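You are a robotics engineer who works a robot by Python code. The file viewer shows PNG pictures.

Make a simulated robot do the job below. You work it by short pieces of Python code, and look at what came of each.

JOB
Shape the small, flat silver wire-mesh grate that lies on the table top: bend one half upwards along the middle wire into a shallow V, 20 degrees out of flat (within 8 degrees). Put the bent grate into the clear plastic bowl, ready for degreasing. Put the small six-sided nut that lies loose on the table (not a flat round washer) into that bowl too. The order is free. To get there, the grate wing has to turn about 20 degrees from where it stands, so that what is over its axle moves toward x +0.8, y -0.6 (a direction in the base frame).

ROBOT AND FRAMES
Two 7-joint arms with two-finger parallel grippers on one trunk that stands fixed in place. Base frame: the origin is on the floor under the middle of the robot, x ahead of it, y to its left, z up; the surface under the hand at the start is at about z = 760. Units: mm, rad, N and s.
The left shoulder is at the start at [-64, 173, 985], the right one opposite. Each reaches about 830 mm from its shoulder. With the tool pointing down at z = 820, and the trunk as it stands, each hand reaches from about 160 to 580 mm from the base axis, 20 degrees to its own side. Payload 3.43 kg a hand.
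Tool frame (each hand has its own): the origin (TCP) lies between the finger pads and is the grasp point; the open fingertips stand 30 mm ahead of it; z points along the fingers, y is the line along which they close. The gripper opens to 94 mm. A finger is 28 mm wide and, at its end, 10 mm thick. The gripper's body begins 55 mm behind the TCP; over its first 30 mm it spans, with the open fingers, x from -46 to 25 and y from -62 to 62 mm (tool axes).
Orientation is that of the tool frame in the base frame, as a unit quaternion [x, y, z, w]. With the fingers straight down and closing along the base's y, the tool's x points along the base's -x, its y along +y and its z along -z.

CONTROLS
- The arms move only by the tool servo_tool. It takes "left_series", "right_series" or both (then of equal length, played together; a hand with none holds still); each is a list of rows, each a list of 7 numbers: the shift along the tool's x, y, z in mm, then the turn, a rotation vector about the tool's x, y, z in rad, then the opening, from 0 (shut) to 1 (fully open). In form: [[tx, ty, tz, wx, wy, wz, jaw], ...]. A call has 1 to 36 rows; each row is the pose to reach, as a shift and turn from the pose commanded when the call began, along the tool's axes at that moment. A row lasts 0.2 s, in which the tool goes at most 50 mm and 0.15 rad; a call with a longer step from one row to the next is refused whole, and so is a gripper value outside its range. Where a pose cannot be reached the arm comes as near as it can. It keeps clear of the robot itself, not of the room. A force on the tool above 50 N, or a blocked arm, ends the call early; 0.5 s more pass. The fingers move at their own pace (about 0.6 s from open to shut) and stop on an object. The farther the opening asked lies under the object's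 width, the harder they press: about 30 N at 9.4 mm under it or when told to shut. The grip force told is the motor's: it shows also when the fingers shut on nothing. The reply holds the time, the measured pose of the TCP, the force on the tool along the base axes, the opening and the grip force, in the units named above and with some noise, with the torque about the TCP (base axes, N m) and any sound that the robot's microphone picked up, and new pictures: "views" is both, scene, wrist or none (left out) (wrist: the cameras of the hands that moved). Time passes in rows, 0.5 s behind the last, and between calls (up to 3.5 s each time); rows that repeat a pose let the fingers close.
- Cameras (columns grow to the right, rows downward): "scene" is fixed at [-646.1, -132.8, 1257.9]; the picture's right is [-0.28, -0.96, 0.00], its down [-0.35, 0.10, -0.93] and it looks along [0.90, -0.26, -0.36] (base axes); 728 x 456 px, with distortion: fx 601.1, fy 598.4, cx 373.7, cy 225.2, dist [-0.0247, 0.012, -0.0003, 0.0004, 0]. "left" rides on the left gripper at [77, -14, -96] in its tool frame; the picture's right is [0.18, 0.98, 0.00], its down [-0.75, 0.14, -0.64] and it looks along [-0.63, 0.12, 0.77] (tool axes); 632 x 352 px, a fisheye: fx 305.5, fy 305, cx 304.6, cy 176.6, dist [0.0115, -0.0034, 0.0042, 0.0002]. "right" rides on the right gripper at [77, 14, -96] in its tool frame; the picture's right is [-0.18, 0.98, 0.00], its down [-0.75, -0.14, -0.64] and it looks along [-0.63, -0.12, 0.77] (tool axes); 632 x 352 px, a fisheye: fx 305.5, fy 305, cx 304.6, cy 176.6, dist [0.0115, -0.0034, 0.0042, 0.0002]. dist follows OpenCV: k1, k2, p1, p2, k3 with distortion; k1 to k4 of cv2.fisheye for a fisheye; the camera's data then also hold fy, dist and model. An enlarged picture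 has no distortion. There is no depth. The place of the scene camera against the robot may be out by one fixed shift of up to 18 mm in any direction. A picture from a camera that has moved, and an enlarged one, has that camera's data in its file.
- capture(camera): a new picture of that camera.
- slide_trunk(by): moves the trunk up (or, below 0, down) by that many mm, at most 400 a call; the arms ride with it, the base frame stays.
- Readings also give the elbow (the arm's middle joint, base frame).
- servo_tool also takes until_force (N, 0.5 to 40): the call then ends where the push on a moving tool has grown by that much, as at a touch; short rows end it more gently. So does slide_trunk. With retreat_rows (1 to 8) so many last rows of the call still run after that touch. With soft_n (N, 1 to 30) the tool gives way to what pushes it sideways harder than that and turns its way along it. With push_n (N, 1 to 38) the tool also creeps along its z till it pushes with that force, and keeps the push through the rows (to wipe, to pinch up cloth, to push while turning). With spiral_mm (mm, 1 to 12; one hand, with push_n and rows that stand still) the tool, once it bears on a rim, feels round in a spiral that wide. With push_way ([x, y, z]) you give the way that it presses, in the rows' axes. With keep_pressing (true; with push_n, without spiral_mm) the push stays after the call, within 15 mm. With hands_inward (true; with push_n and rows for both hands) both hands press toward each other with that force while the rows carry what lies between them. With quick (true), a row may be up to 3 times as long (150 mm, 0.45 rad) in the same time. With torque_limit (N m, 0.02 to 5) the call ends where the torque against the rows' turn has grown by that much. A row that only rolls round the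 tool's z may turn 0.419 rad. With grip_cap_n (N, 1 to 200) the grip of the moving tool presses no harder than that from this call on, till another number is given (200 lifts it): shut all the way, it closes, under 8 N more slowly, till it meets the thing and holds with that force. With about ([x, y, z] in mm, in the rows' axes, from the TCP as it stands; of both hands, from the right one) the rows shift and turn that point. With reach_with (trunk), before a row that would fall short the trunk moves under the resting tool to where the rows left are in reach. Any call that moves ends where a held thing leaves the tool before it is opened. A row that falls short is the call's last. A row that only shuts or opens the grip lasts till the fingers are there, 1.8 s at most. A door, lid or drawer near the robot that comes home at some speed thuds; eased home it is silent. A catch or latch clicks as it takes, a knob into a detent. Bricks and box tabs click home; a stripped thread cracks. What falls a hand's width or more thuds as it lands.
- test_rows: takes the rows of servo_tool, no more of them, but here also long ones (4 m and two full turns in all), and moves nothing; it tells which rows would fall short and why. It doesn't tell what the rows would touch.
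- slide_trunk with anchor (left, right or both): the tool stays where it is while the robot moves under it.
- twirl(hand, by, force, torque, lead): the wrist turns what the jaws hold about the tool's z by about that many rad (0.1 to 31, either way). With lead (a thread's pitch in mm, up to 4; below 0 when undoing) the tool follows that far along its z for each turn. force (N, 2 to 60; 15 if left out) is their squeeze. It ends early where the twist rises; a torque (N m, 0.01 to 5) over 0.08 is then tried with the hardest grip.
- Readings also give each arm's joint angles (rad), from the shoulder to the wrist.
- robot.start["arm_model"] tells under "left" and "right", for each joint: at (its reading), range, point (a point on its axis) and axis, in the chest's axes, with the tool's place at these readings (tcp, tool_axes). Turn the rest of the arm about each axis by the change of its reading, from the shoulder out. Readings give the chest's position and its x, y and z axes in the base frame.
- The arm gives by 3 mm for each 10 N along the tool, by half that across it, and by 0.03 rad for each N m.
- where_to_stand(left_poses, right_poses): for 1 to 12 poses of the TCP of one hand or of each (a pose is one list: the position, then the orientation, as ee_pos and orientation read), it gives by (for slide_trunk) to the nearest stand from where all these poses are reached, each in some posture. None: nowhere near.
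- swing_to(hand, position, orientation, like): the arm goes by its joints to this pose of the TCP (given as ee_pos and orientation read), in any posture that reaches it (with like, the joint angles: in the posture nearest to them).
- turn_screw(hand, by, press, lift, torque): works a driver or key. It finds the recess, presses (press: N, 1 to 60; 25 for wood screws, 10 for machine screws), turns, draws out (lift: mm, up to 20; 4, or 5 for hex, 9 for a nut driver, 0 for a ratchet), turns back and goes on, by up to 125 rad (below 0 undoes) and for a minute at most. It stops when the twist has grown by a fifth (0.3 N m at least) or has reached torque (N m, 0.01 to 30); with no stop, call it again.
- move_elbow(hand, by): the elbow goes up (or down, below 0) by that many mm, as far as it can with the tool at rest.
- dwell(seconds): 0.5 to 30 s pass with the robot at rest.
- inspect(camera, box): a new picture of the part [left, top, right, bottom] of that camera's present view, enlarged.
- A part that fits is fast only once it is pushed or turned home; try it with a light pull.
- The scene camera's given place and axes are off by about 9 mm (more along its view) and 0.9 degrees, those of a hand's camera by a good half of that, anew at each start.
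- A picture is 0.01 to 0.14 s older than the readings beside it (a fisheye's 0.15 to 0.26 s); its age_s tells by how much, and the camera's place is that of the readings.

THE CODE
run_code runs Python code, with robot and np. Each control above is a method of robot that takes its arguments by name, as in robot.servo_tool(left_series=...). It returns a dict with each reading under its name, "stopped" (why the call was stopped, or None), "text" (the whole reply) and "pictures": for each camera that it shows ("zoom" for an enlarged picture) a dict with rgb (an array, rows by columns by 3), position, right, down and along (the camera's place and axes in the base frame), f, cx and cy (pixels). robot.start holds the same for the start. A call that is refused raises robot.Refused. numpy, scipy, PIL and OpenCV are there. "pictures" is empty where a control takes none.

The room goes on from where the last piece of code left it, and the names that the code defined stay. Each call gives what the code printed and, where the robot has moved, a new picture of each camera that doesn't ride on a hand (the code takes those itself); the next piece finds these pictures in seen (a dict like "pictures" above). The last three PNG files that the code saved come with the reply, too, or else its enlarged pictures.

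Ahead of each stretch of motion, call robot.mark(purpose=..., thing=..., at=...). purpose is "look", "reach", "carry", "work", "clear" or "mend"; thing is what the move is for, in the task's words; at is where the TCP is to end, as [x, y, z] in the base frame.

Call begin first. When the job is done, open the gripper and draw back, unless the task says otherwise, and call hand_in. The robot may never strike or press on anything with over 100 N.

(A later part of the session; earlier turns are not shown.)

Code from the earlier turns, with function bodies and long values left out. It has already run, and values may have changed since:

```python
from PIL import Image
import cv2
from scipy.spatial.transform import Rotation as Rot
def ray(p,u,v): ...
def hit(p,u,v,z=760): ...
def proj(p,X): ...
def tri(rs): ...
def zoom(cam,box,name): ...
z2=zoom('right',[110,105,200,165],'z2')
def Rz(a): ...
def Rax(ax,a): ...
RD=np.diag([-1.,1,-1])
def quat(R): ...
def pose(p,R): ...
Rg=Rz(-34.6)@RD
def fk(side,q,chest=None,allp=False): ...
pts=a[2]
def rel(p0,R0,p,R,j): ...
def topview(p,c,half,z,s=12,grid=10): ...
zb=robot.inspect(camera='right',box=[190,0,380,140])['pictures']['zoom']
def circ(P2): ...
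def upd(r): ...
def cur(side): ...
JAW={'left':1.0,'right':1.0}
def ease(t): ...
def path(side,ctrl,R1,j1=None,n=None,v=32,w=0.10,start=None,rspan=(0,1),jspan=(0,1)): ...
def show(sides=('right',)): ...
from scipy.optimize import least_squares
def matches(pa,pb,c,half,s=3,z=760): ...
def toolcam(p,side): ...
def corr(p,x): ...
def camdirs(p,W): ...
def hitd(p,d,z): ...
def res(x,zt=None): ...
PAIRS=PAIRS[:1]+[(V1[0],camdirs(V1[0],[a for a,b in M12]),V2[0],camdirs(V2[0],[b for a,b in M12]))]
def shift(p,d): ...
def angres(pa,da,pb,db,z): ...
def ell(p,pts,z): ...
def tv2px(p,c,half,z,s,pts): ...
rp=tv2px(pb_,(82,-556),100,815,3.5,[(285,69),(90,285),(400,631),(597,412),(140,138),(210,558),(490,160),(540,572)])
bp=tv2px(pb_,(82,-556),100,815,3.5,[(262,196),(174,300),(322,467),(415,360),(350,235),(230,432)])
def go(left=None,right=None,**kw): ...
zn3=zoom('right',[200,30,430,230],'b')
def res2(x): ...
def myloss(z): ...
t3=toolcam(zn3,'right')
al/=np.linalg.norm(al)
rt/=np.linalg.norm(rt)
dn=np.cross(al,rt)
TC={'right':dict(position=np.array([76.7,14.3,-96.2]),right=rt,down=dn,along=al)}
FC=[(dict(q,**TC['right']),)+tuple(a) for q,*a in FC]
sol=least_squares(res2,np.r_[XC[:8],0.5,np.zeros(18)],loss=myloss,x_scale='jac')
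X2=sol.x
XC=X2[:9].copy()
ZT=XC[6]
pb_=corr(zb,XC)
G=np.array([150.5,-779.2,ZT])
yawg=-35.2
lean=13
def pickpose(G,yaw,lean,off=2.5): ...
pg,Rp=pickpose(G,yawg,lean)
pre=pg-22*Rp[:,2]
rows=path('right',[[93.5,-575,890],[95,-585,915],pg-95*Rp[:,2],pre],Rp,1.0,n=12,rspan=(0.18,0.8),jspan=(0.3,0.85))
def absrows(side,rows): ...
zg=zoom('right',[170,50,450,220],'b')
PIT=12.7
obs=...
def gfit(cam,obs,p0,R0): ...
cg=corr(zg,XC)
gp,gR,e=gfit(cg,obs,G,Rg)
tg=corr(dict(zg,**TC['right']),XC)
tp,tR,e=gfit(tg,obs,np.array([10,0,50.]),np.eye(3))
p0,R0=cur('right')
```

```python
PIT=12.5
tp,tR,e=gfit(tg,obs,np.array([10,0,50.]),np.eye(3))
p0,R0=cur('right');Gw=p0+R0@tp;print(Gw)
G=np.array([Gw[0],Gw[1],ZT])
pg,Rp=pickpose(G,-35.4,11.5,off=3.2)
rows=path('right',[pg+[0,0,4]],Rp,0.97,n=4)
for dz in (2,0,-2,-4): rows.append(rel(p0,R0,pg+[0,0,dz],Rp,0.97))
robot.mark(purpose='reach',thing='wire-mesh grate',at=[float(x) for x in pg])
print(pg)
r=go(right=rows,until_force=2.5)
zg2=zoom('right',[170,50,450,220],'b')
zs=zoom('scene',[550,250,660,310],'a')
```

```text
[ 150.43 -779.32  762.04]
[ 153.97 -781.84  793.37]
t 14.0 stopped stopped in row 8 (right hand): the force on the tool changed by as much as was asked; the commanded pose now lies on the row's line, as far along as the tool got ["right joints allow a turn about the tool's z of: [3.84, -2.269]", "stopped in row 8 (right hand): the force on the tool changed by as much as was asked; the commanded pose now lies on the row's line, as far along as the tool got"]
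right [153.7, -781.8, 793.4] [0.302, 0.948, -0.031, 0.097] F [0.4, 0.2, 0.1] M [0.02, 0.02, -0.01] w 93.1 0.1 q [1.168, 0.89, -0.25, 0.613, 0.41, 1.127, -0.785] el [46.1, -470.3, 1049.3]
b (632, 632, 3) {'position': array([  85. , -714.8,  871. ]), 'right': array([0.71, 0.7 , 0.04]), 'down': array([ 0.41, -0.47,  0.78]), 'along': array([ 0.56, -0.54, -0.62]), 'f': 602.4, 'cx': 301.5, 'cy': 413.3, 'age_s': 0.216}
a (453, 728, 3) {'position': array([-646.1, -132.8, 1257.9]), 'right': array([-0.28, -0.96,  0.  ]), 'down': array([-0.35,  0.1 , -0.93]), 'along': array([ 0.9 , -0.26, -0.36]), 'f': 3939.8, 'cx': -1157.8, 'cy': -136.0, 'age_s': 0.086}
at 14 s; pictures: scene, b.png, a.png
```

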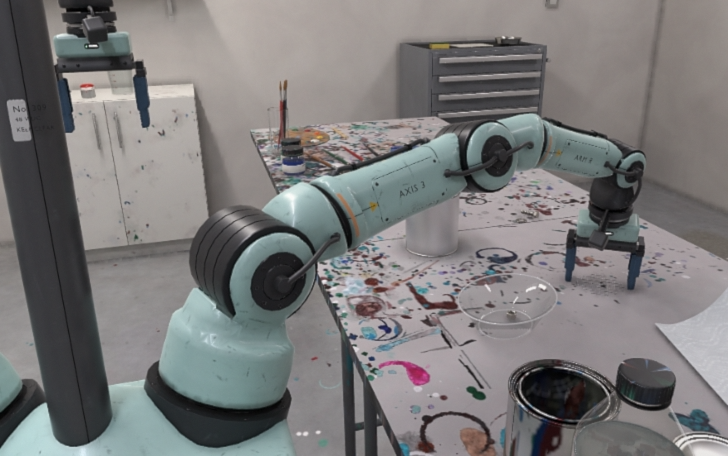

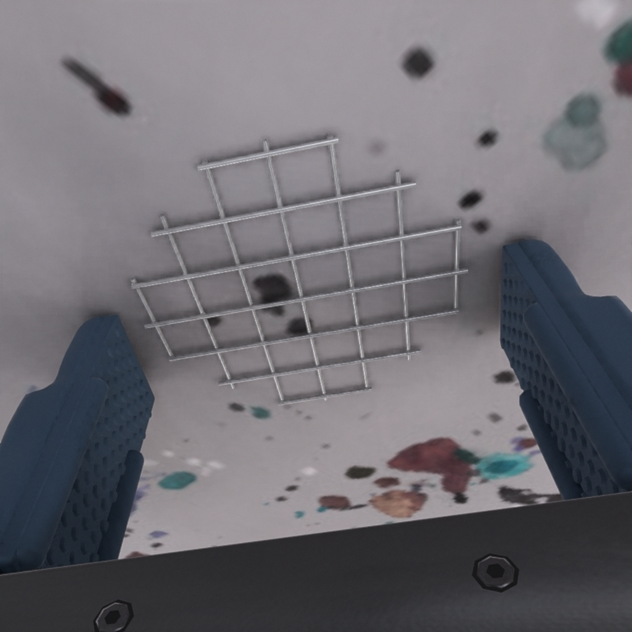

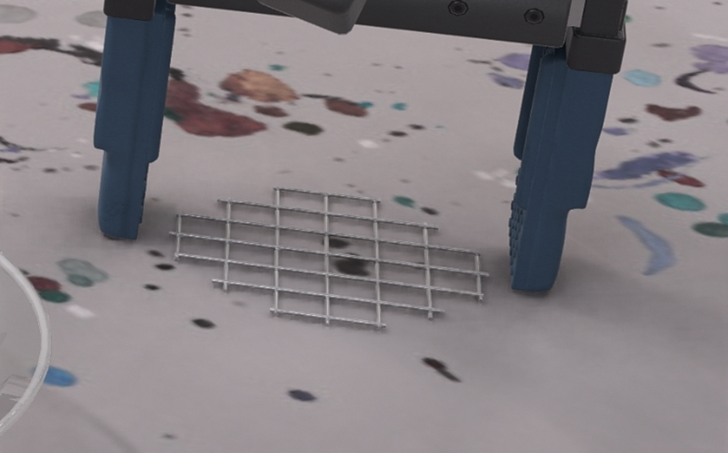

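```python
print([hit(tg,u,v,29) for u,v in[(145,326),(468,270)]])
p0,R0=cur('right')
robot.mark(purpose='reach',thing='wire-mesh grate',at=[float(x) for x in p0+[0,0,-0.8]])
rows=[rel(p0,R0,p0+[0,0,-0.8],R0,0.94),rel(p0,R0,p0+[0,0,-0.8],R0,0.72)]
r=go(right=rows,grip_cap_n=7.5)
zg3=zoom('right',[170,50,450,220],'b')
zs=zoom('scene',[550,250,660,310],'a')
```

```text
[array([  9.77, -41.5 ,  29.  ]), array([ 9.63, 39.33, 29.  ])]
t 15.6 stopped None ["right joints allow a turn about the tool's z of: [3.84, -2.269]"]
right [153.4, -781.6, 793.4] [0.301, 0.948, -0.03, 0.095] F [0.7, -0.2, 2.1] M [0.02, -0.02, 0.03] w 80.2 7.3 q [1.169, 0.894, -0.25, 0.606, 0.408, 1.134, -0.782] el [44.7, -474.0, 1047.2]
b (632, 632, 3) {'position': array([  85.1, -714.8,  872.6]), 'right': array([0.72, 0.7 , 0.04]), 'down': array([ 0.42, -0.47,  0.78]), 'along': array([ 0.56, -0.54, -0.63]), 'f': 602.4, 'cx': 301.5, 'cy': 413.3, 'age_s': 0.193}
a (453, 728, 3) {'position': array([-646.1, -132.8, 1257.9]), 'right': array([-0.28, -0.96,  0.  ]), 'down': array([-0.35,  0.1 , -0.93]), 'along': array([ 0.9 , -0.26, -0.36]), 'f': 3939.8, 'cx': -1157.8, 'cy': -136.0, 'age_s': 0.096}
at 16 s; pictures: scene, b.png, a.png
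```

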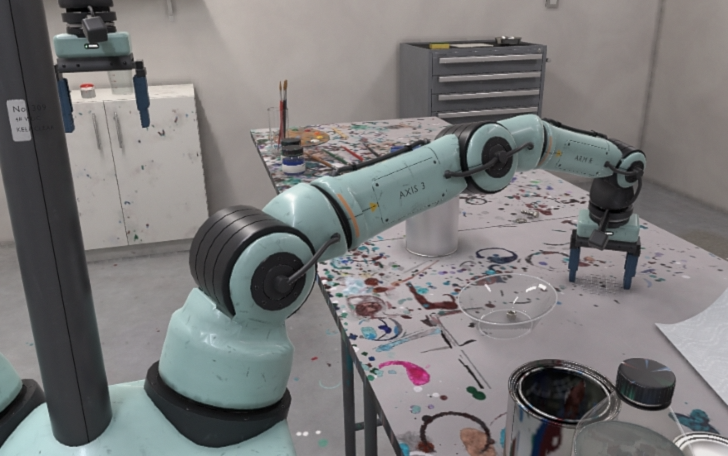

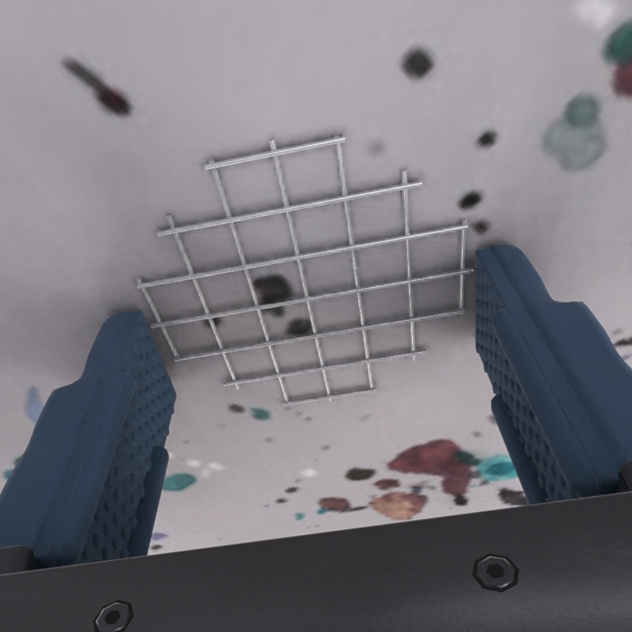

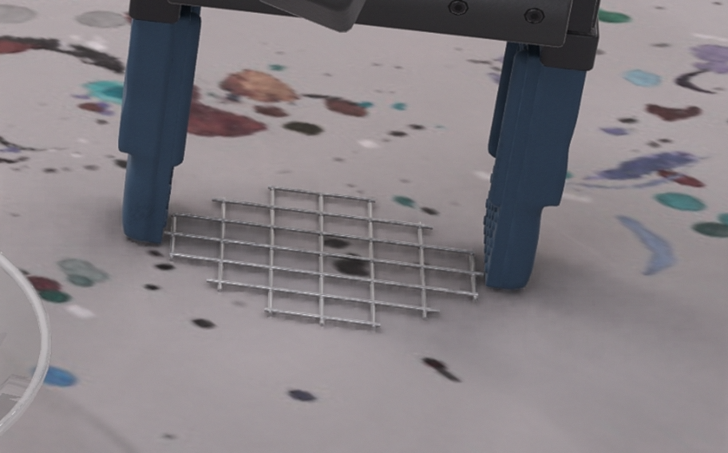

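```python
p0,R0=cur('right')
tgt=p0+[4,14,30]
rows=path('right',[p0+[0,2,20],tgt],R0,n=4)
robot.mark(purpose='carry',thing='wire-mesh grate',at=[float(x) for x in tgt])
r=go(right=rows)
zg3=zoom('right',[170,50,450,220],'b')
zs=zoom('scene',[540,230,660,310],'a')
H=np.array([245,-425,905.]);yawh=-75
Rh0=Rz(yawh)@RD;e_=Rh0[:,0];h_=Rh0[:,1]
RL=np.stack([-h_,[0,0,-1.],-e_],1);print(np.linalg.det(RL))
Rh=Rax(h_,-10)@Rh0;ph=H-Rh@[9.8,0,29]
pLpre=H+e_*(30+60)
RL2=np.stack([[0,0,-1.],h_,-e_],1)
rowsL=path('left',[pLpre+e_*150+[60,0,20],pLpre],RL,0.35,n=19,rspan=(0,1))
rowsR=path('right',[[190,-690,935],ph],Rh,n=19)
print(robot.test_rows(left_series=rowsL,right_series=rowsR)['text'])
pl,Rl=cur('left');pr,Rr=cur('right')
print(robot.test_rows(left_series=rowsL+[rel(pl,Rl,H+34*e_,RL,0.3),rel(pl,Rl,H+34*e_,RL2,0.3),rel(pl,Rl,H+100*e_,RL2,0.3)],right_series=rowsR+[rowsR[-1],rel(pr,Rr,H-24*e_+[0,0,25],Rh0,1),rel(pr,Rr,H-24*e_+[0,0,25],Rz(-22)@Rh0,1)])['text'])
```

```text
t 16.8 stopped None ["right joints allow a turn about the tool's z of: [4.014, -2.443]"]
right [158.0, -766.6, 821.9] [0.301, 0.948, -0.03, 0.095] F [0.2, -0.1, 0.3] M [-0.03, 0.02, 0.02] w 80.2 7.1 q [1.131, 0.766, -0.257, 0.77, 0.393, 1.1, -0.789] el [50.6, -459.7, 1084.3]
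b (632, 632, 3) {'position': array([  90.7, -701.8,  900.6]), 'right': array([0.71, 0.7 , 0.04]), 'down': array([ 0.42, -0.47,  0.78]), 'along': array([ 0.56, -0.54, -0.63]), 'f': 602.4, 'cx': 301.5, 'cy': 413.3, 'age_s': 0.215}
a (453, 728, 3) {'position': array([-646.1, -132.8, 1257.9]), 'right': array([-0.28, -0.96,  0.  ]), 'down': array([-0.35,  0.1 , -0.93]), 'along': array([ 0.9 , -0.26, -0.36]), 'f': 3370.1, 'cx': -909.5, 'cy': -27.2, 'age_s': 0.084}
0.9999999999999999
every row is in reach
every row is in reach
at 17 s; pictures: scene, b.png, a.png
```

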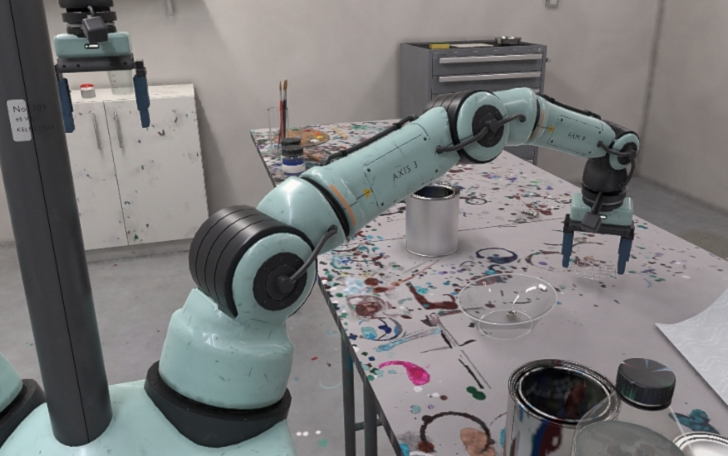

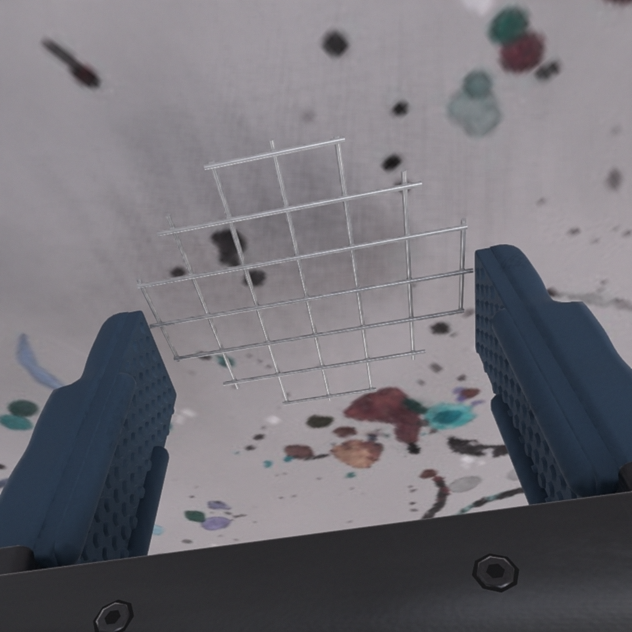

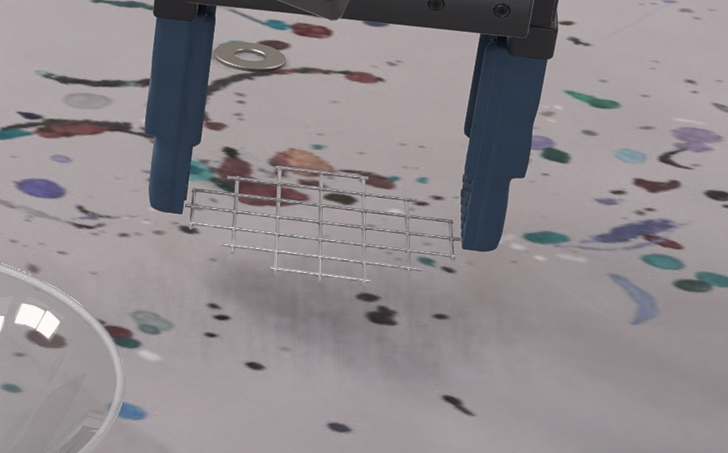

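```python
Rh=Rax(h_,-11.4)@Rh0;ph=H-Rh@[9.8,0,29]
rowsL=path('left',[pLpre+e_*150+[60,0,20],pLpre],RL,0.35,n=19,jspan=(0.3,0.9))
rowsR=path('right',[[190,-690,935],ph],Rh,n=19)
print(robot.test_rows(left_series=rowsL,right_series=rowsR)['text'])
robot.mark(purpose='carry',thing='wire-mesh grate',at=[float(x) for x in ph])
r=go(left=rowsL,right=rowsR)
print(pLpre,ph)
zg4=zoom('right',[170,0,450,220],'b')
zl=zoom('left',[170,10,450,220],'c')
zs=zoom('scene',[300,130,460,260],'a')
```

```text
every row is in reach
t 21.0 stopped None ["left joints allow a turn about the tool's z of: [5.061, -3.84]", "right joints allow a turn about the tool's z of: [1.92, -4.014]"]
left [220.4, -337.5, 907.0] [-0.095, 0.702, -0.7, 0.093] F [0.5, -0.4, 0.7] M [0.0, 0.03, 0.03] w 34.6 0.0 q [-0.031, 1.466, 1.011, 1.993, -0.326, -0.716, 0.262] el [257.4, 140.1, 960.4]
right [245.5, -430.6, 934.6] [0.603, 0.792, -0.058, 0.08] F [-0.2, -0.6, 0.3] M [0.02, 0.0, 0.0] w 80.2 7.5 q [0.255, -0.077, -0.202, 1.983, -0.527, 0.85, 1.098] el [-8.6, -292.8, 1282.5]
[ 221.71 -338.07  905.  ] [ 246.   -428.74  935.36]
b (632, 632, 3) {'position': array([ 235.2, -334.9, 1015. ]), 'right': array([1.  , 0.09, 0.04]), 'down': array([ 0.02, -0.63,  0.78]), 'along': array([ 0.09, -0.77, -0.63]), 'f': 564.1, 'cx': 301.5, 'cy': 473.2, 'age_s': 0.214}
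c (632, 632, 3) {'position': array([ 123.6, -265.3,  920.4]), 'right': array([-0.18, -0.05, -0.98]), 'down': array([ 0.56,  0.82, -0.14]), 'along': array([ 0.81, -0.57, -0.12]), 'f': 572.7, 'cx': 301.5, 'cy': 461.1, 'age_s': 0.172}
a (453, 728, 3) {'position': array([-646.1, -132.8, 1257.9]), 'right': array([-0.28, -0.96,  0.  ]), 'down': array([-0.35,  0.1 , -0.93]), 'along': array([ 0.9 , -0.26, -0.36]), 'f': 2086.5, 'cx': 342.1, 'cy': 332.0, 'age_s': 0.084}
at 21 s; pictures: scene, b.png, c.png, a.png
```

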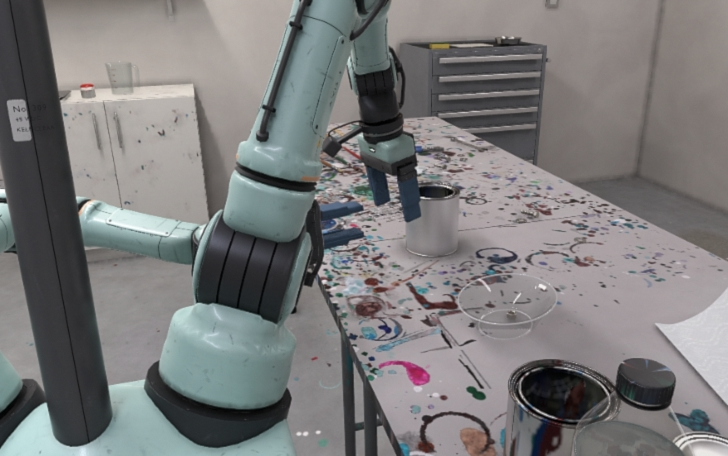

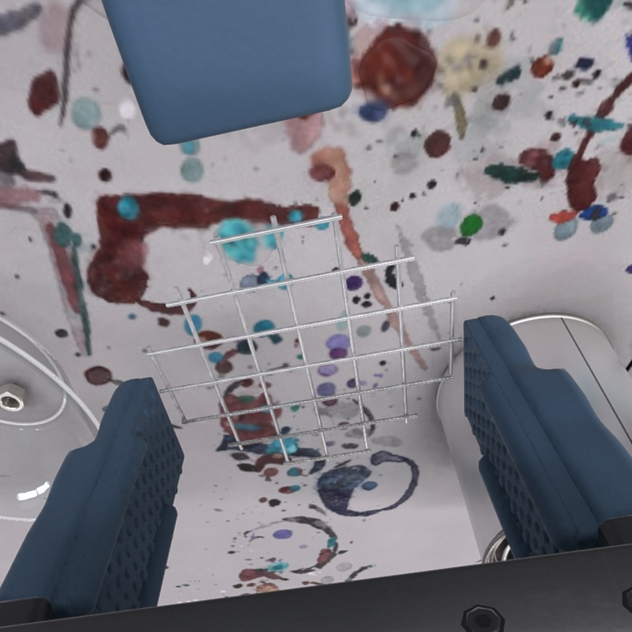

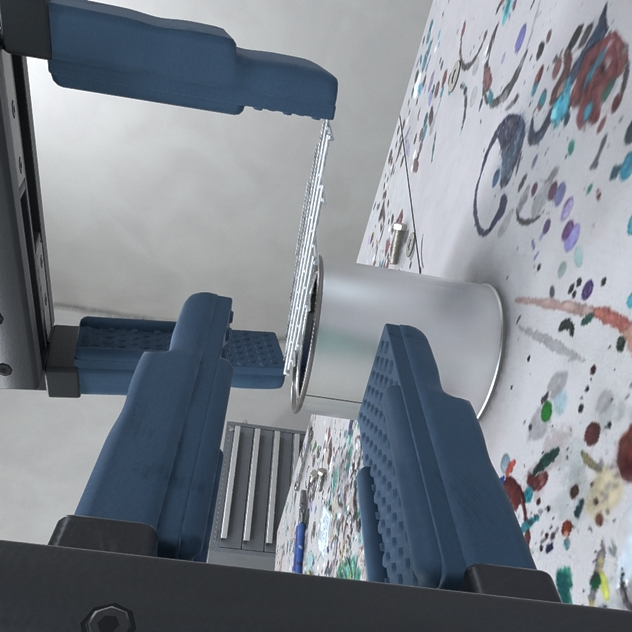

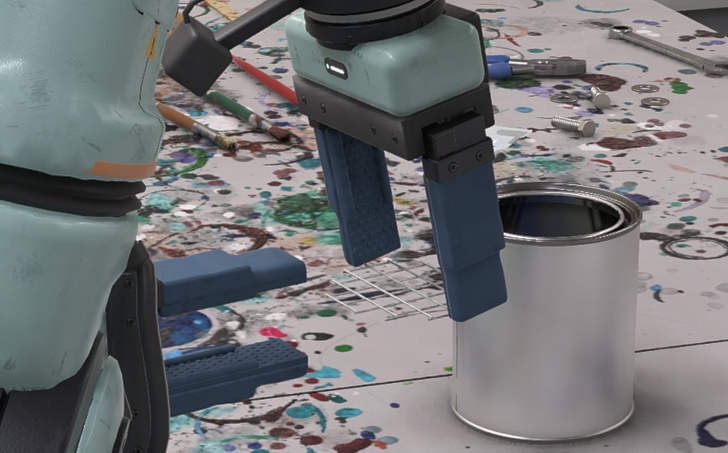

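```python
tl0=dict(zl,**TC['left'])
FL=[(232,297,1,-17.3),(388,324,1,17.3),(358,415,-1,17.3)]
def resl(x):
    o=[]
    for u,v,sx,y in FL:o+=list((hit(corr(tl0,x),u,v,30)[:2]-[sx*13.6,y+np.sign(y)*0.95])/0.3)
    return np.r_[o,x[:3]/4,x[3:]/0.008]
s=least_squares(resl,np.zeros(6));XL=s.x;print(XL[:3],np.degrees(XL[3:]),s.fun[:6])
obs={(3,-1):(218,241),(3,0):(275,229),(3,1):(337,218),(2,-2):(185,301),(2,2):(399,260),(2,0):(287,283),(1,-3):(150,352),(1,3):(453,298),(1,0):(297,327),(0,3):(452,341),(0,0):(306,367),(-1,-3):(185,422),(-1,3):(450,377),(-2,2):(406,417),(-3,-1):(289,461),(-3,1):(367,450)}
tg4=corr(dict(zg4,**TC['right']),XC)
tp,tR,e=gfit(tg4,obs,np.array([10,0,29.]),np.eye(3));print('in tool',tp,np.degrees(Rot.from_matrix(tR).as_rotvec()),e)
pr,Rr=cur('right');pl,Rl=cur('left')
gp,gR=pr+Rr@tp,Rr@tR
print('world',gp,gR,'\nin left',Rl.T@(gp-pl),Rl.T@gR)
def wires(bend=0):
    W=[];B=Rot.from_rotvec([0,np.radians(bend),0]).as_matrix()
    for i in range(-3,4):
        L=max(np.sqrt(40**2-(i*PIT)**2),0)
        a=np.array([[i*PIT,-L,0],[i*PIT,L,0.]]);W.append(a@B.T if i>0 else a)
        W.append(np.array([[0,i*PIT,1.0],[-L,i*PIT,1.0]]));W.append(np.array([[0,i*PIT,1.0],[L,i*PIT,1.0]])@B.T)
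    return W
def fing(w):
    o=[]
    for s in(1,-1):
        y=s*(w/2+0.9);o+=[np.array([[13.7,y,30],[-13.7,y,30]]),np.array([[13.7,y,30],[13.7,y,0]]),np.array([[-13.7,y,30],[-13.7,y,0]])]
    return o
def overlay(cam,items,name,k=2):
    im=cv2.resize(cam['rgb'],None,fx=k,fy=k,interpolation=cv2.INTER_CUBIC)
    for segs,p,R,col in items:
        for s in segs:
            uv=(proj(cam,p+s@R.T)+.5)*k-.5;cv2.line(im,tuple(int(x*16) for x in uv[0]),tuple(int(x*16) for x in uv[1]),col,1,cv2.LINE_AA,4)
    Image.fromarray(im).save(name+'.png')
def wcam(z,side):
    p0,R0=cur(side);t=corr(dict(z,**TC[side]),XC if side=='right' else XL)
    return dict(t,position=p0+R0@t['position'],right=R0@t['right'],down=R0@t['down'],along=R0@t['along'])
it=[(wires(),gp,gR,(255,0,0)),(fing(80.2),pr,Rr,(0,255,0)),(fing(34.6),pl,Rl,(255,255,0))]
overlay(wcam(zl,'left'),it,'a')
```

```text
[0.16 3.03 4.66] [-0.31  0.03  0.03] [-0.32 -0.69 -0.17  1.14  0.58 -0.47]
in tool [10.07  0.3  28.2 ] [-0.04 11.41  0.21] 1.0017438863362143
world [ 244.76 -426.32  904.97] [[-0.26  0.96  0.01]
 [ 0.96  0.26  0.  ]
 [ 0.    0.01 -1.  ]] 
in left [-0.11  1.74 92.1 ] [[-0.   -1.   -0.01]
 [ 0.   -0.01  1.  ]
 [-1.    0.    0.  ]]
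at 21 s; pictures: a.png
```

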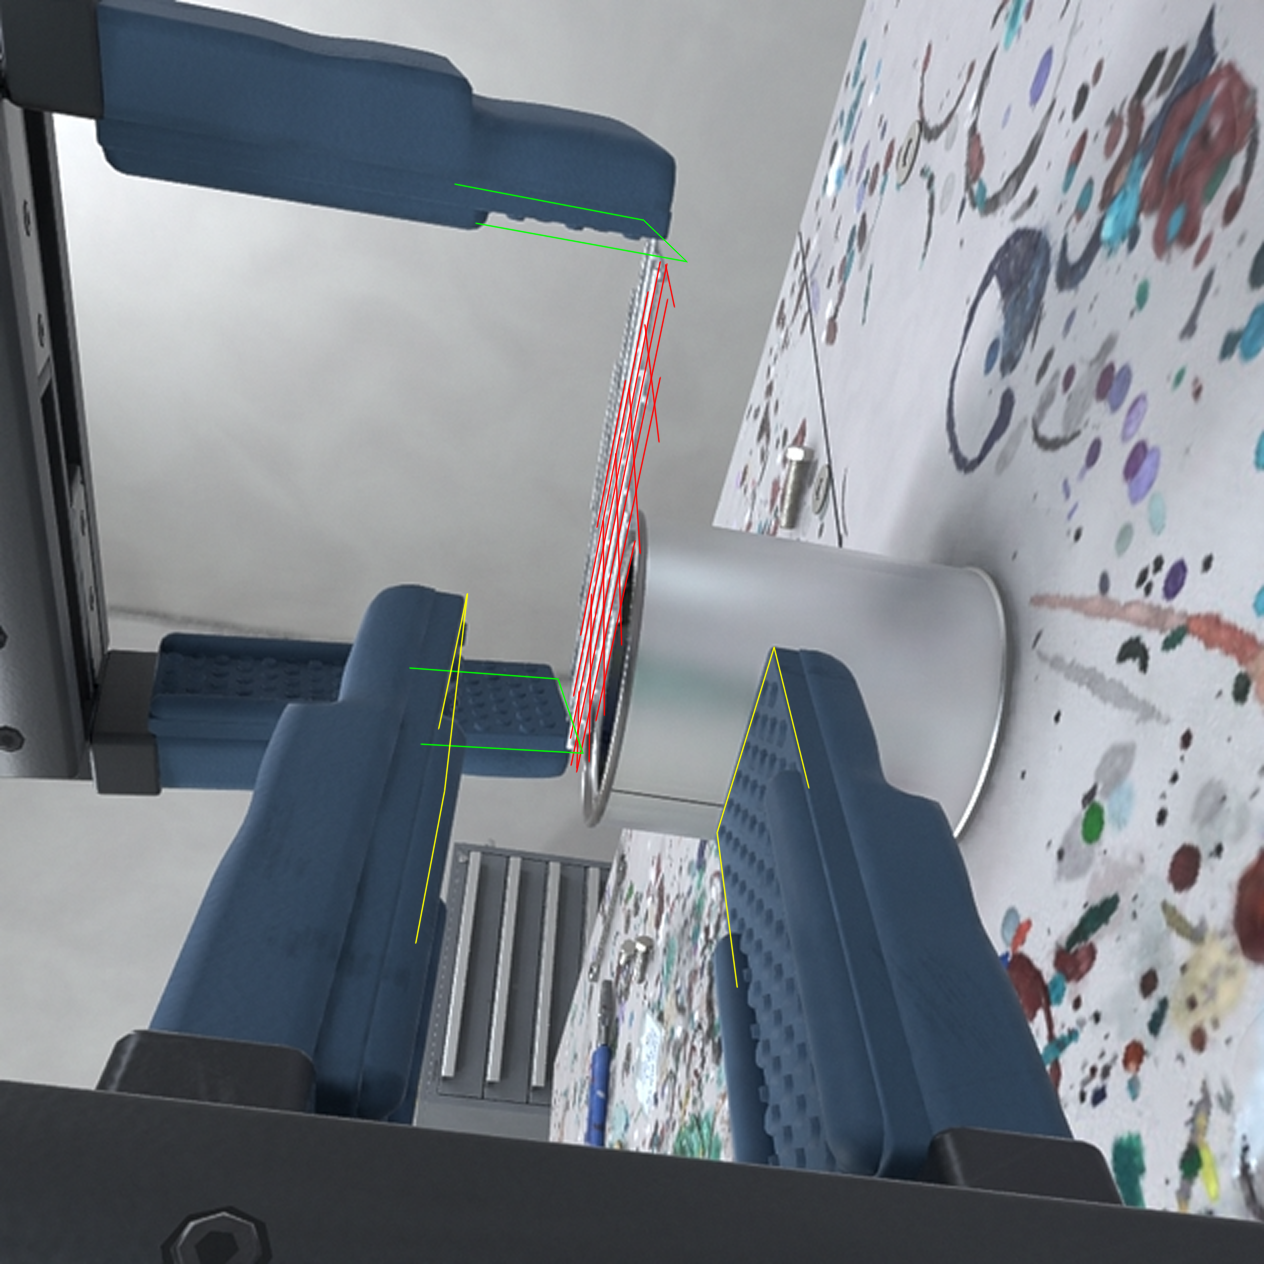

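```python
pl,Rl=cur('left')
tgt=pl+Rl@[0.5,0.7,56.5]
robot.mark(purpose='reach',thing='grate wing',at=[float(x) for x in tgt])
r=go(left=path('left',[tgt],Rl,0.17,n=5))
zg5=zoom('right',[200,40,420,200],'b')
zl=zoom('left',[230,50,380,200],'c')
zs=zoom('scene',[340,170,440,240],'a')
```

```text
t 22.3 stopped None ["left joints allow a turn about the tool's z of: [5.061, -3.84]"]
left [236.1, -393.3, 905.7] [-0.092, 0.702, -0.7, 0.091] F [-0.3, 0.7, 0.4] M [-0.04, -0.01, 0.0] w 17.5 0.1 q [-0.164, 1.532, 1.023, 1.759, -0.328, -0.623, 0.284] el [249.7, 94.4, 959.2]
b (632, 632, 3) {'position': array([ 235.7, -335.5, 1015.3]), 'right': array([1.  , 0.08, 0.04]), 'down': array([ 0.02, -0.63,  0.78]), 'along': array([ 0.08, -0.77, -0.63]), 'f': 782.0, 'cx': 298.9, 'cy': 481.8, 'age_s': 0.225}
c (632, 632, 3) {'position': array([ 137.8, -318.6,  919.9]), 'right': array([-0.18, -0.05, -0.98]), 'down': array([ 0.56,  0.81, -0.14]), 'along': array([ 0.81, -0.58, -0.12]), 'f': 1189.7, 'cx': 314.0, 'cy': 536.7, 'age_s': 0.183}
a (453, 728, 3) {'position': array([-646.1, -132.8, 1257.9]), 'right': array([-0.28, -0.96,  0.  ]), 'down': array([-0.35,  0.1 , -0.93]), 'along': array([ 0.9 , -0.26, -0.36]), 'f': 3872.1, 'cx': 258.9, 'cy': 357.4, 'age_s': 0.095}
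at 22 s; pictures: scene, b.png, c.png, a.png
```

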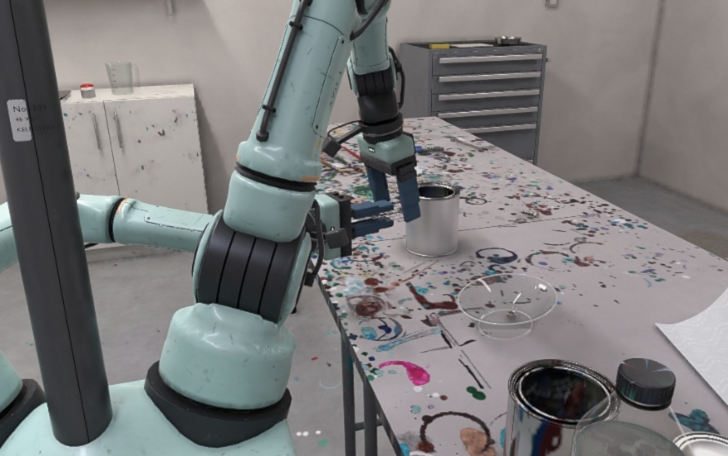

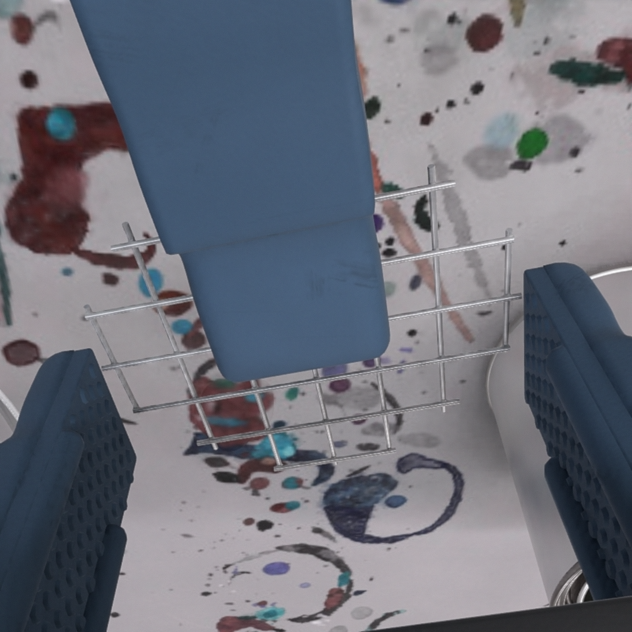

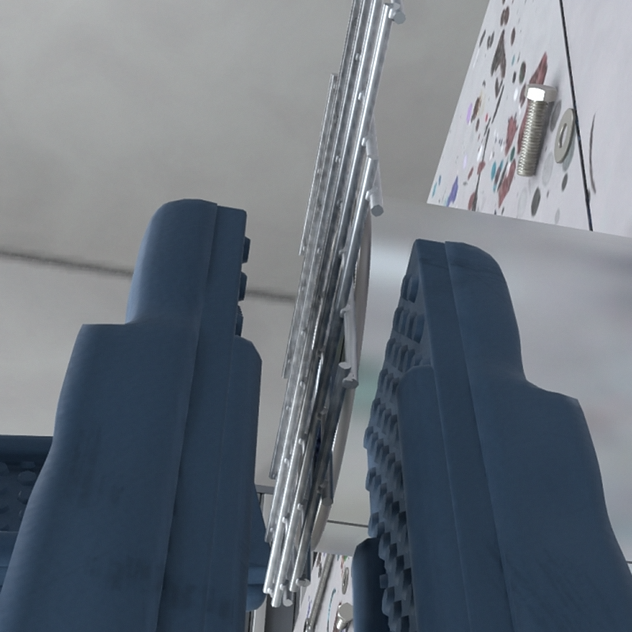

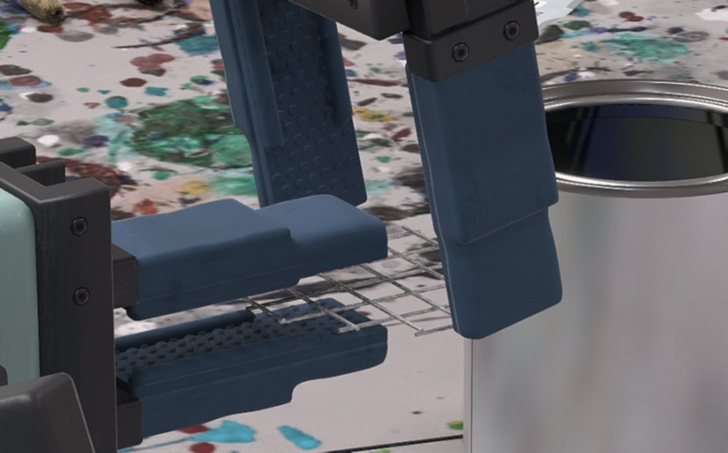

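```python
pl,Rl=cur('left')
print('hinge in left',Rl.T@(gp-pl))
robot.mark(purpose='reach',thing='grate wing',at=[float(x) for x in pl])
r=go(left=[[0,0,0,0,0,0,0.0]],grip_cap_n=200)
show()
zg5=zoom('right',[200,40,420,200],'b')
zl=zoom('left',[230,50,380,200],'c')
zs=zoom('scene',[340,170,440,240],'a')
```

```text
hinge in left [ 0.1   0.63 34.14]
t 22.9 stopped None ["left joints allow a turn about the tool's z of: [5.061, -3.84]"]
left [236.1, -393.3, 905.8] [-0.092, 0.702, -0.7, 0.091] F [0.7, -0.2, 0.2] M [0.01, -0.02, -0.02] w 5.7 30.1 q [-0.166, 1.532, 1.023, 1.759, -0.328, -0.621, 0.284] el [249.7, 94.4, 959.2]
right [245.5, -430.4, 934.6] [0.607, 0.788, -0.06, 0.08] F [-0.5, -0.7, -0.8] M [0.03, 0.01, -0.01] w 80.2 7.5 q [0.255, -0.075, -0.201, 1.981, -0.527, 0.852, 1.107] el [-8.6, -292.8, 1282.5]
b (632, 632, 3) {'position': array([ 235.6, -335.5, 1015.3]), 'right': array([1.  , 0.08, 0.04]), 'down': array([ 0.02, -0.63,  0.78]), 'along': array([ 0.08, -0.77, -0.63]), 'f': 782.0, 'cx': 298.9, 'cy': 481.8, 'age_s': 0.223}
c (632, 632, 3) {'position': array([ 137.8, -318.6,  919.9]), 'right': array([-0.18, -0.05, -0.98]), 'down': array([ 0.56,  0.81, -0.14]), 'along': array([ 0.81, -0.58, -0.12]), 'f': 1189.7, 'cx': 314.0, 'cy': 536.7, 'age_s': 0.18}
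a (453, 728, 3) {'position': array([-646.1, -132.8, 1257.9]), 'right': array([-0.28, -0.96,  0.  ]), 'down': array([-0.35,  0.1 , -0.93]), 'along': array([ 0.9 , -0.26, -0.36]), 'f': 3872.1, 'cx': 258.9, 'cy': 357.4, 'age_s': 0.092}
at 23 s; pictures: scene, b.png, c.png, a.png
```

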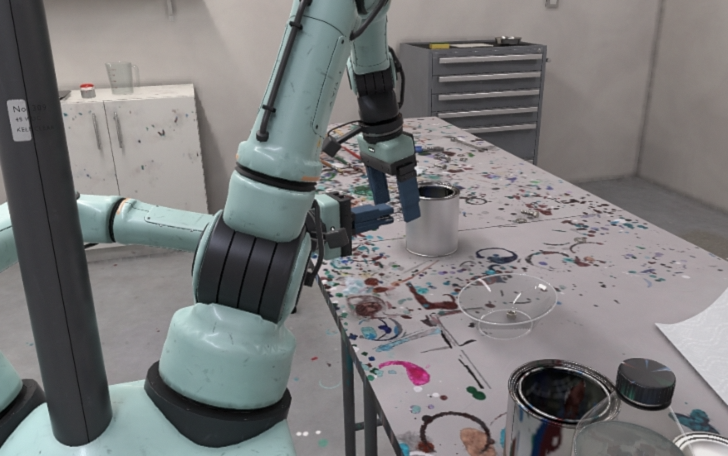

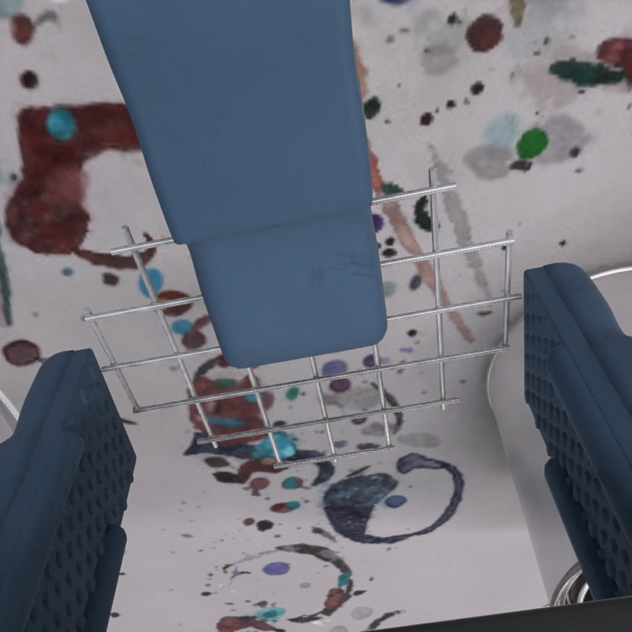

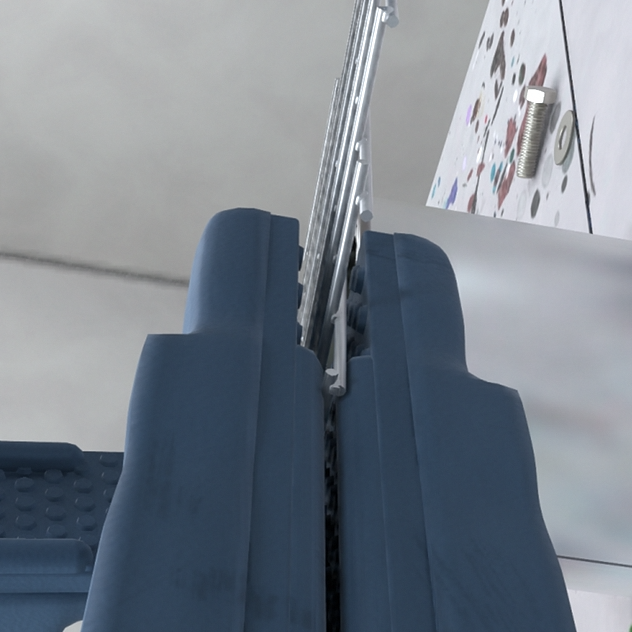

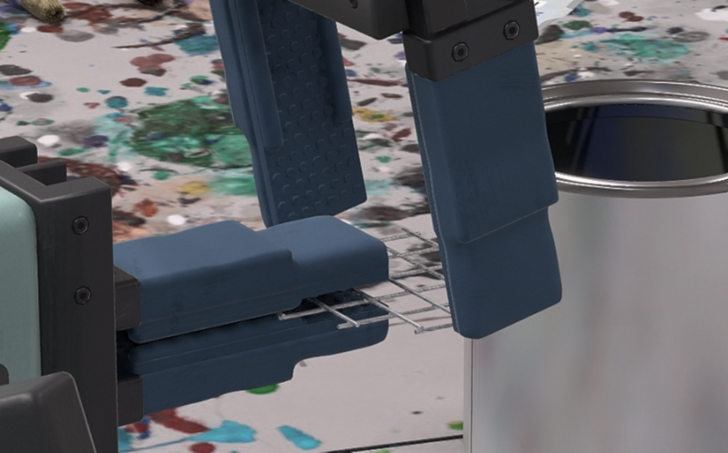

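```python
pl,Rl=cur('left');pr,Rr=cur('right')
Hc=pl+Rl@[0,0,34]
pR2=Hc-22*e_+[0,0,26]
n=8
th=[np.pi/2*ease(k/n) for k in range(1,n+1)]
rowsL=[[0,0,0,0,0,0,0.]]+[[0,0,0,0,0,float(t),0.] for t in th]
JAW['right']=1.0
rowsR=[[0,0,0,0,0,0,1.]]+path('right',[pR2],Rh0,1.0,n=n)
for k in range(3,n+1): rowsR[k][6]=float(min(1,(40*np.cos(rowsL[k-2][5])+13)/47))
print(np.array(rowsR),robot.test_rows(left_series=rowsL,right_series=rowsR)['text'])
robot.mark(purpose='reach',thing='other half of the grate',at=[float(x) for x in pR2])
r=go(left=rowsL,right=rowsR)
zg6=zoom('right',[220,60,400,240],'b')
zl=zoom('left',[220,20,400,200],'c')
zs=zoom('scene',[335,165,455,250],'a')
```

```text
[[  0.     0.     0.     0.     0.     0.     1.  ]
 [ -0.72   0.02   0.27   0.     0.01  -0.     1.  ]
 [ -2.62   0.08   1.     0.     0.03  -0.     1.  ]
 [ -5.31   0.16   2.02   0.     0.06  -0.     1.  ]
 [ -8.4    0.25   3.19   0.     0.1   -0.     1.  ]
 [-11.48   0.34   4.36   0.     0.14  -0.     1.  ]
 [-14.17   0.42   5.38   0.     0.17  -0.     0.88]
 [-16.08   0.48   6.1    0.     0.19  -0.     0.68]
 [-16.8    0.5    6.37   0.     0.2   -0.     0.48]] every row is in reach
t 25.5 stopped None ["left joints allow a turn about the tool's z of: [3.491, -5.411]", "right joints allow a turn about the tool's z of: [2.094, -3.665]"]
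left [236.5, -392.6, 906.1] [0.432, 0.561, -0.428, 0.562] F [0.5, 0.1, -0.7] M [0.0, 0.01, -0.03] w 5.7 30.1 q [-0.538, 1.187, 0.48, 1.759, -0.471, -0.846, -0.552] el [212.7, 42.5, 1087.5]
right [250.9, -446.7, 932.0] [0.607, 0.794, 0.002, -0.002] F [0.4, -0.1, -0.4] M [0.01, -0.03, 0.05] w 79.0 0.0 q [0.311, 0.038, -0.281, 1.782, -0.216, 1.007, 0.775] el [20.8, -305.9, 1269.6]
b (632, 632, 3) {'position': array([ 245.3, -370.3, 1028.4]), 'right': array([ 1.  ,  0.08, -0.  ]), 'down': array([ 0.06, -0.77,  0.64]), 'along': array([ 0.05, -0.64, -0.77]), 'f': 991.3, 'cx': 295.7, 'cy': 413.9, 'age_s': 0.198}
c (632, 632, 3) {'position': array([ 198.1, -302. ,  830.1]), 'right': array([ 0.95,  0.26, -0.18]), 'down': array([-0.03,  0.65,  0.76]), 'along': array([ 0.31, -0.71,  0.63]), 'f': 948.7, 'cx': 295.7, 'cy': 554.5, 'age_s': 0.16}
a (453, 728, 3) {'position': array([-646.1, -132.8, 1257.9]), 'right': array([-0.28, -0.96,  0.  ]), 'down': array([-0.35,  0.1 , -0.93]), 'along': array([ 0.9 , -0.26, -0.36]), 'f': 3189.6, 'cx': 250.6, 'cy': 320.9, 'age_s': 0.076}
at 27 s; pictures: scene, b.png, c.png, a.png
```

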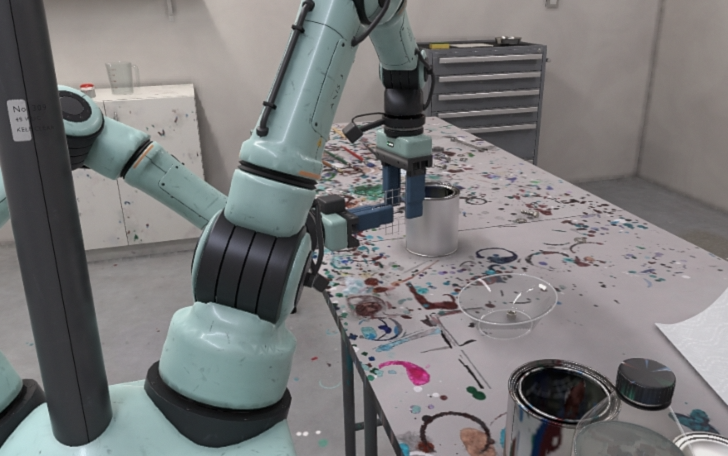

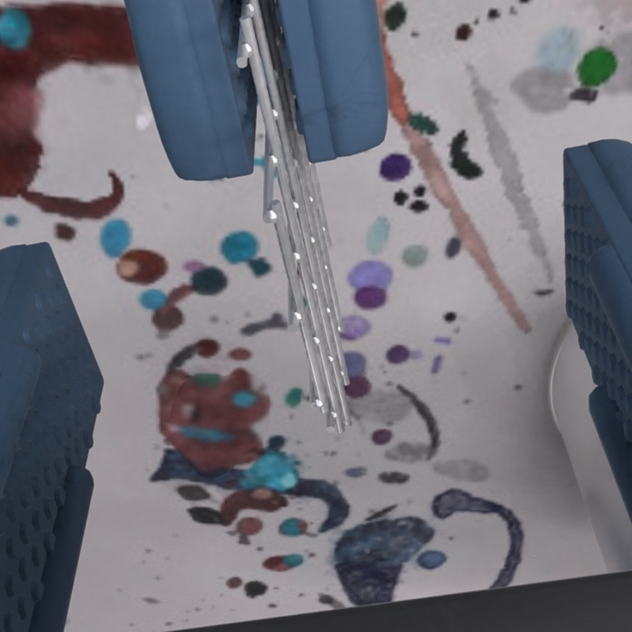

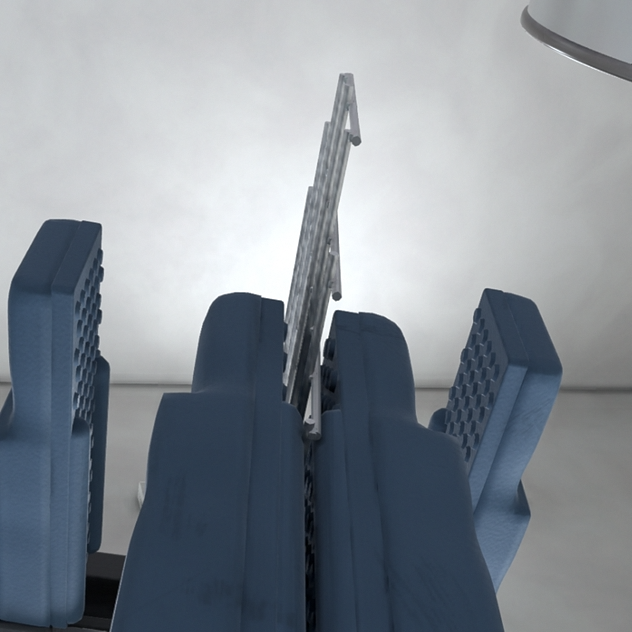

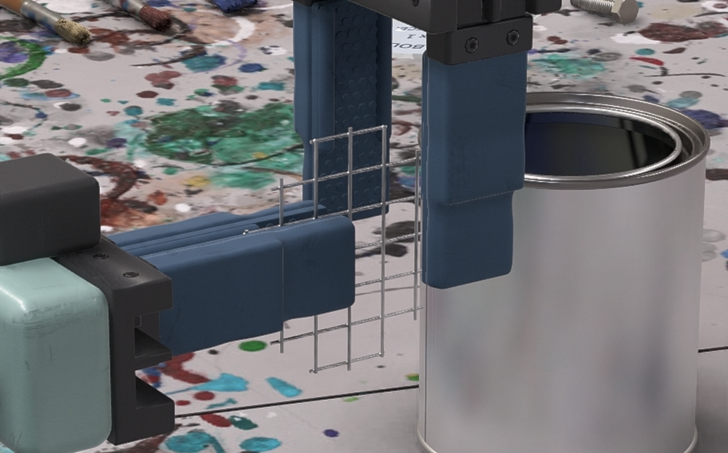

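```python
pl,Rl=cur('left');pr,Rr=cur('right')
GL=np.array([[0,-1,0],[0,0,1],[-1,0,0.]])   # grate axes in the left tool
gp,gR=pl+Rl@[0,-0.3,34],Rl@GL
print('hinge in right',Rr.T@(gp-pr),Rr.T@gR,'top side faces',-gR[:,2])
tg6=corr(dict(zg6,**TC['right']),XC)
zc=(Rr.T@(gp-pr))[2]
for i,(u,v) in [(2,(243,62)),(0,(271,216)),(-2,(319,403)),(-3,(336,422))]: print(i,hit(tg6,u,v,zc-np.sqrt(1600-(i*PIT)**2)))
print('L tips',hit(tg6,252,174,zc-14),hit(tg6,311,163,zc-14))
it=[(wires(),gp,gR,(255,0,0)),(fing(5.7),pl,Rl,(255,255,0))]
overlay(wcam(zg6,'right'),it,'a')
zg7=zoom('right',[270,70,350,190],'b')
```

```text
hinge in right [21.84 -0.08 26.1 ] [[ 1.  0. -0.]
 [ 0. -0.  1.]
 [ 0. -1. -0.]] top side faces [-0.97 -0.26 -0.01]
2 [47.31  0.28 -5.12]
0 [ 34.77   0.59 -13.9 ]
-2 [ 2.9   0.18 -5.12]
-3 [-15.3    0.16  12.18]
L tips [27.18 -3.6  12.1 ] [27.22  3.93 12.1 ]
b (632, 632, 3) {'position': array([ 245.1, -370.2, 1028.3]), 'right': array([ 1.  ,  0.08, -0.  ]), 'down': array([ 0.06, -0.77,  0.64]), 'along': array([ 0.05, -0.64, -0.77]), 'f': 1537.6, 'cx': 287.0, 'cy': 563.8, 'age_s': 0.198}
at 27 s; pictures: a.png, b.png
```

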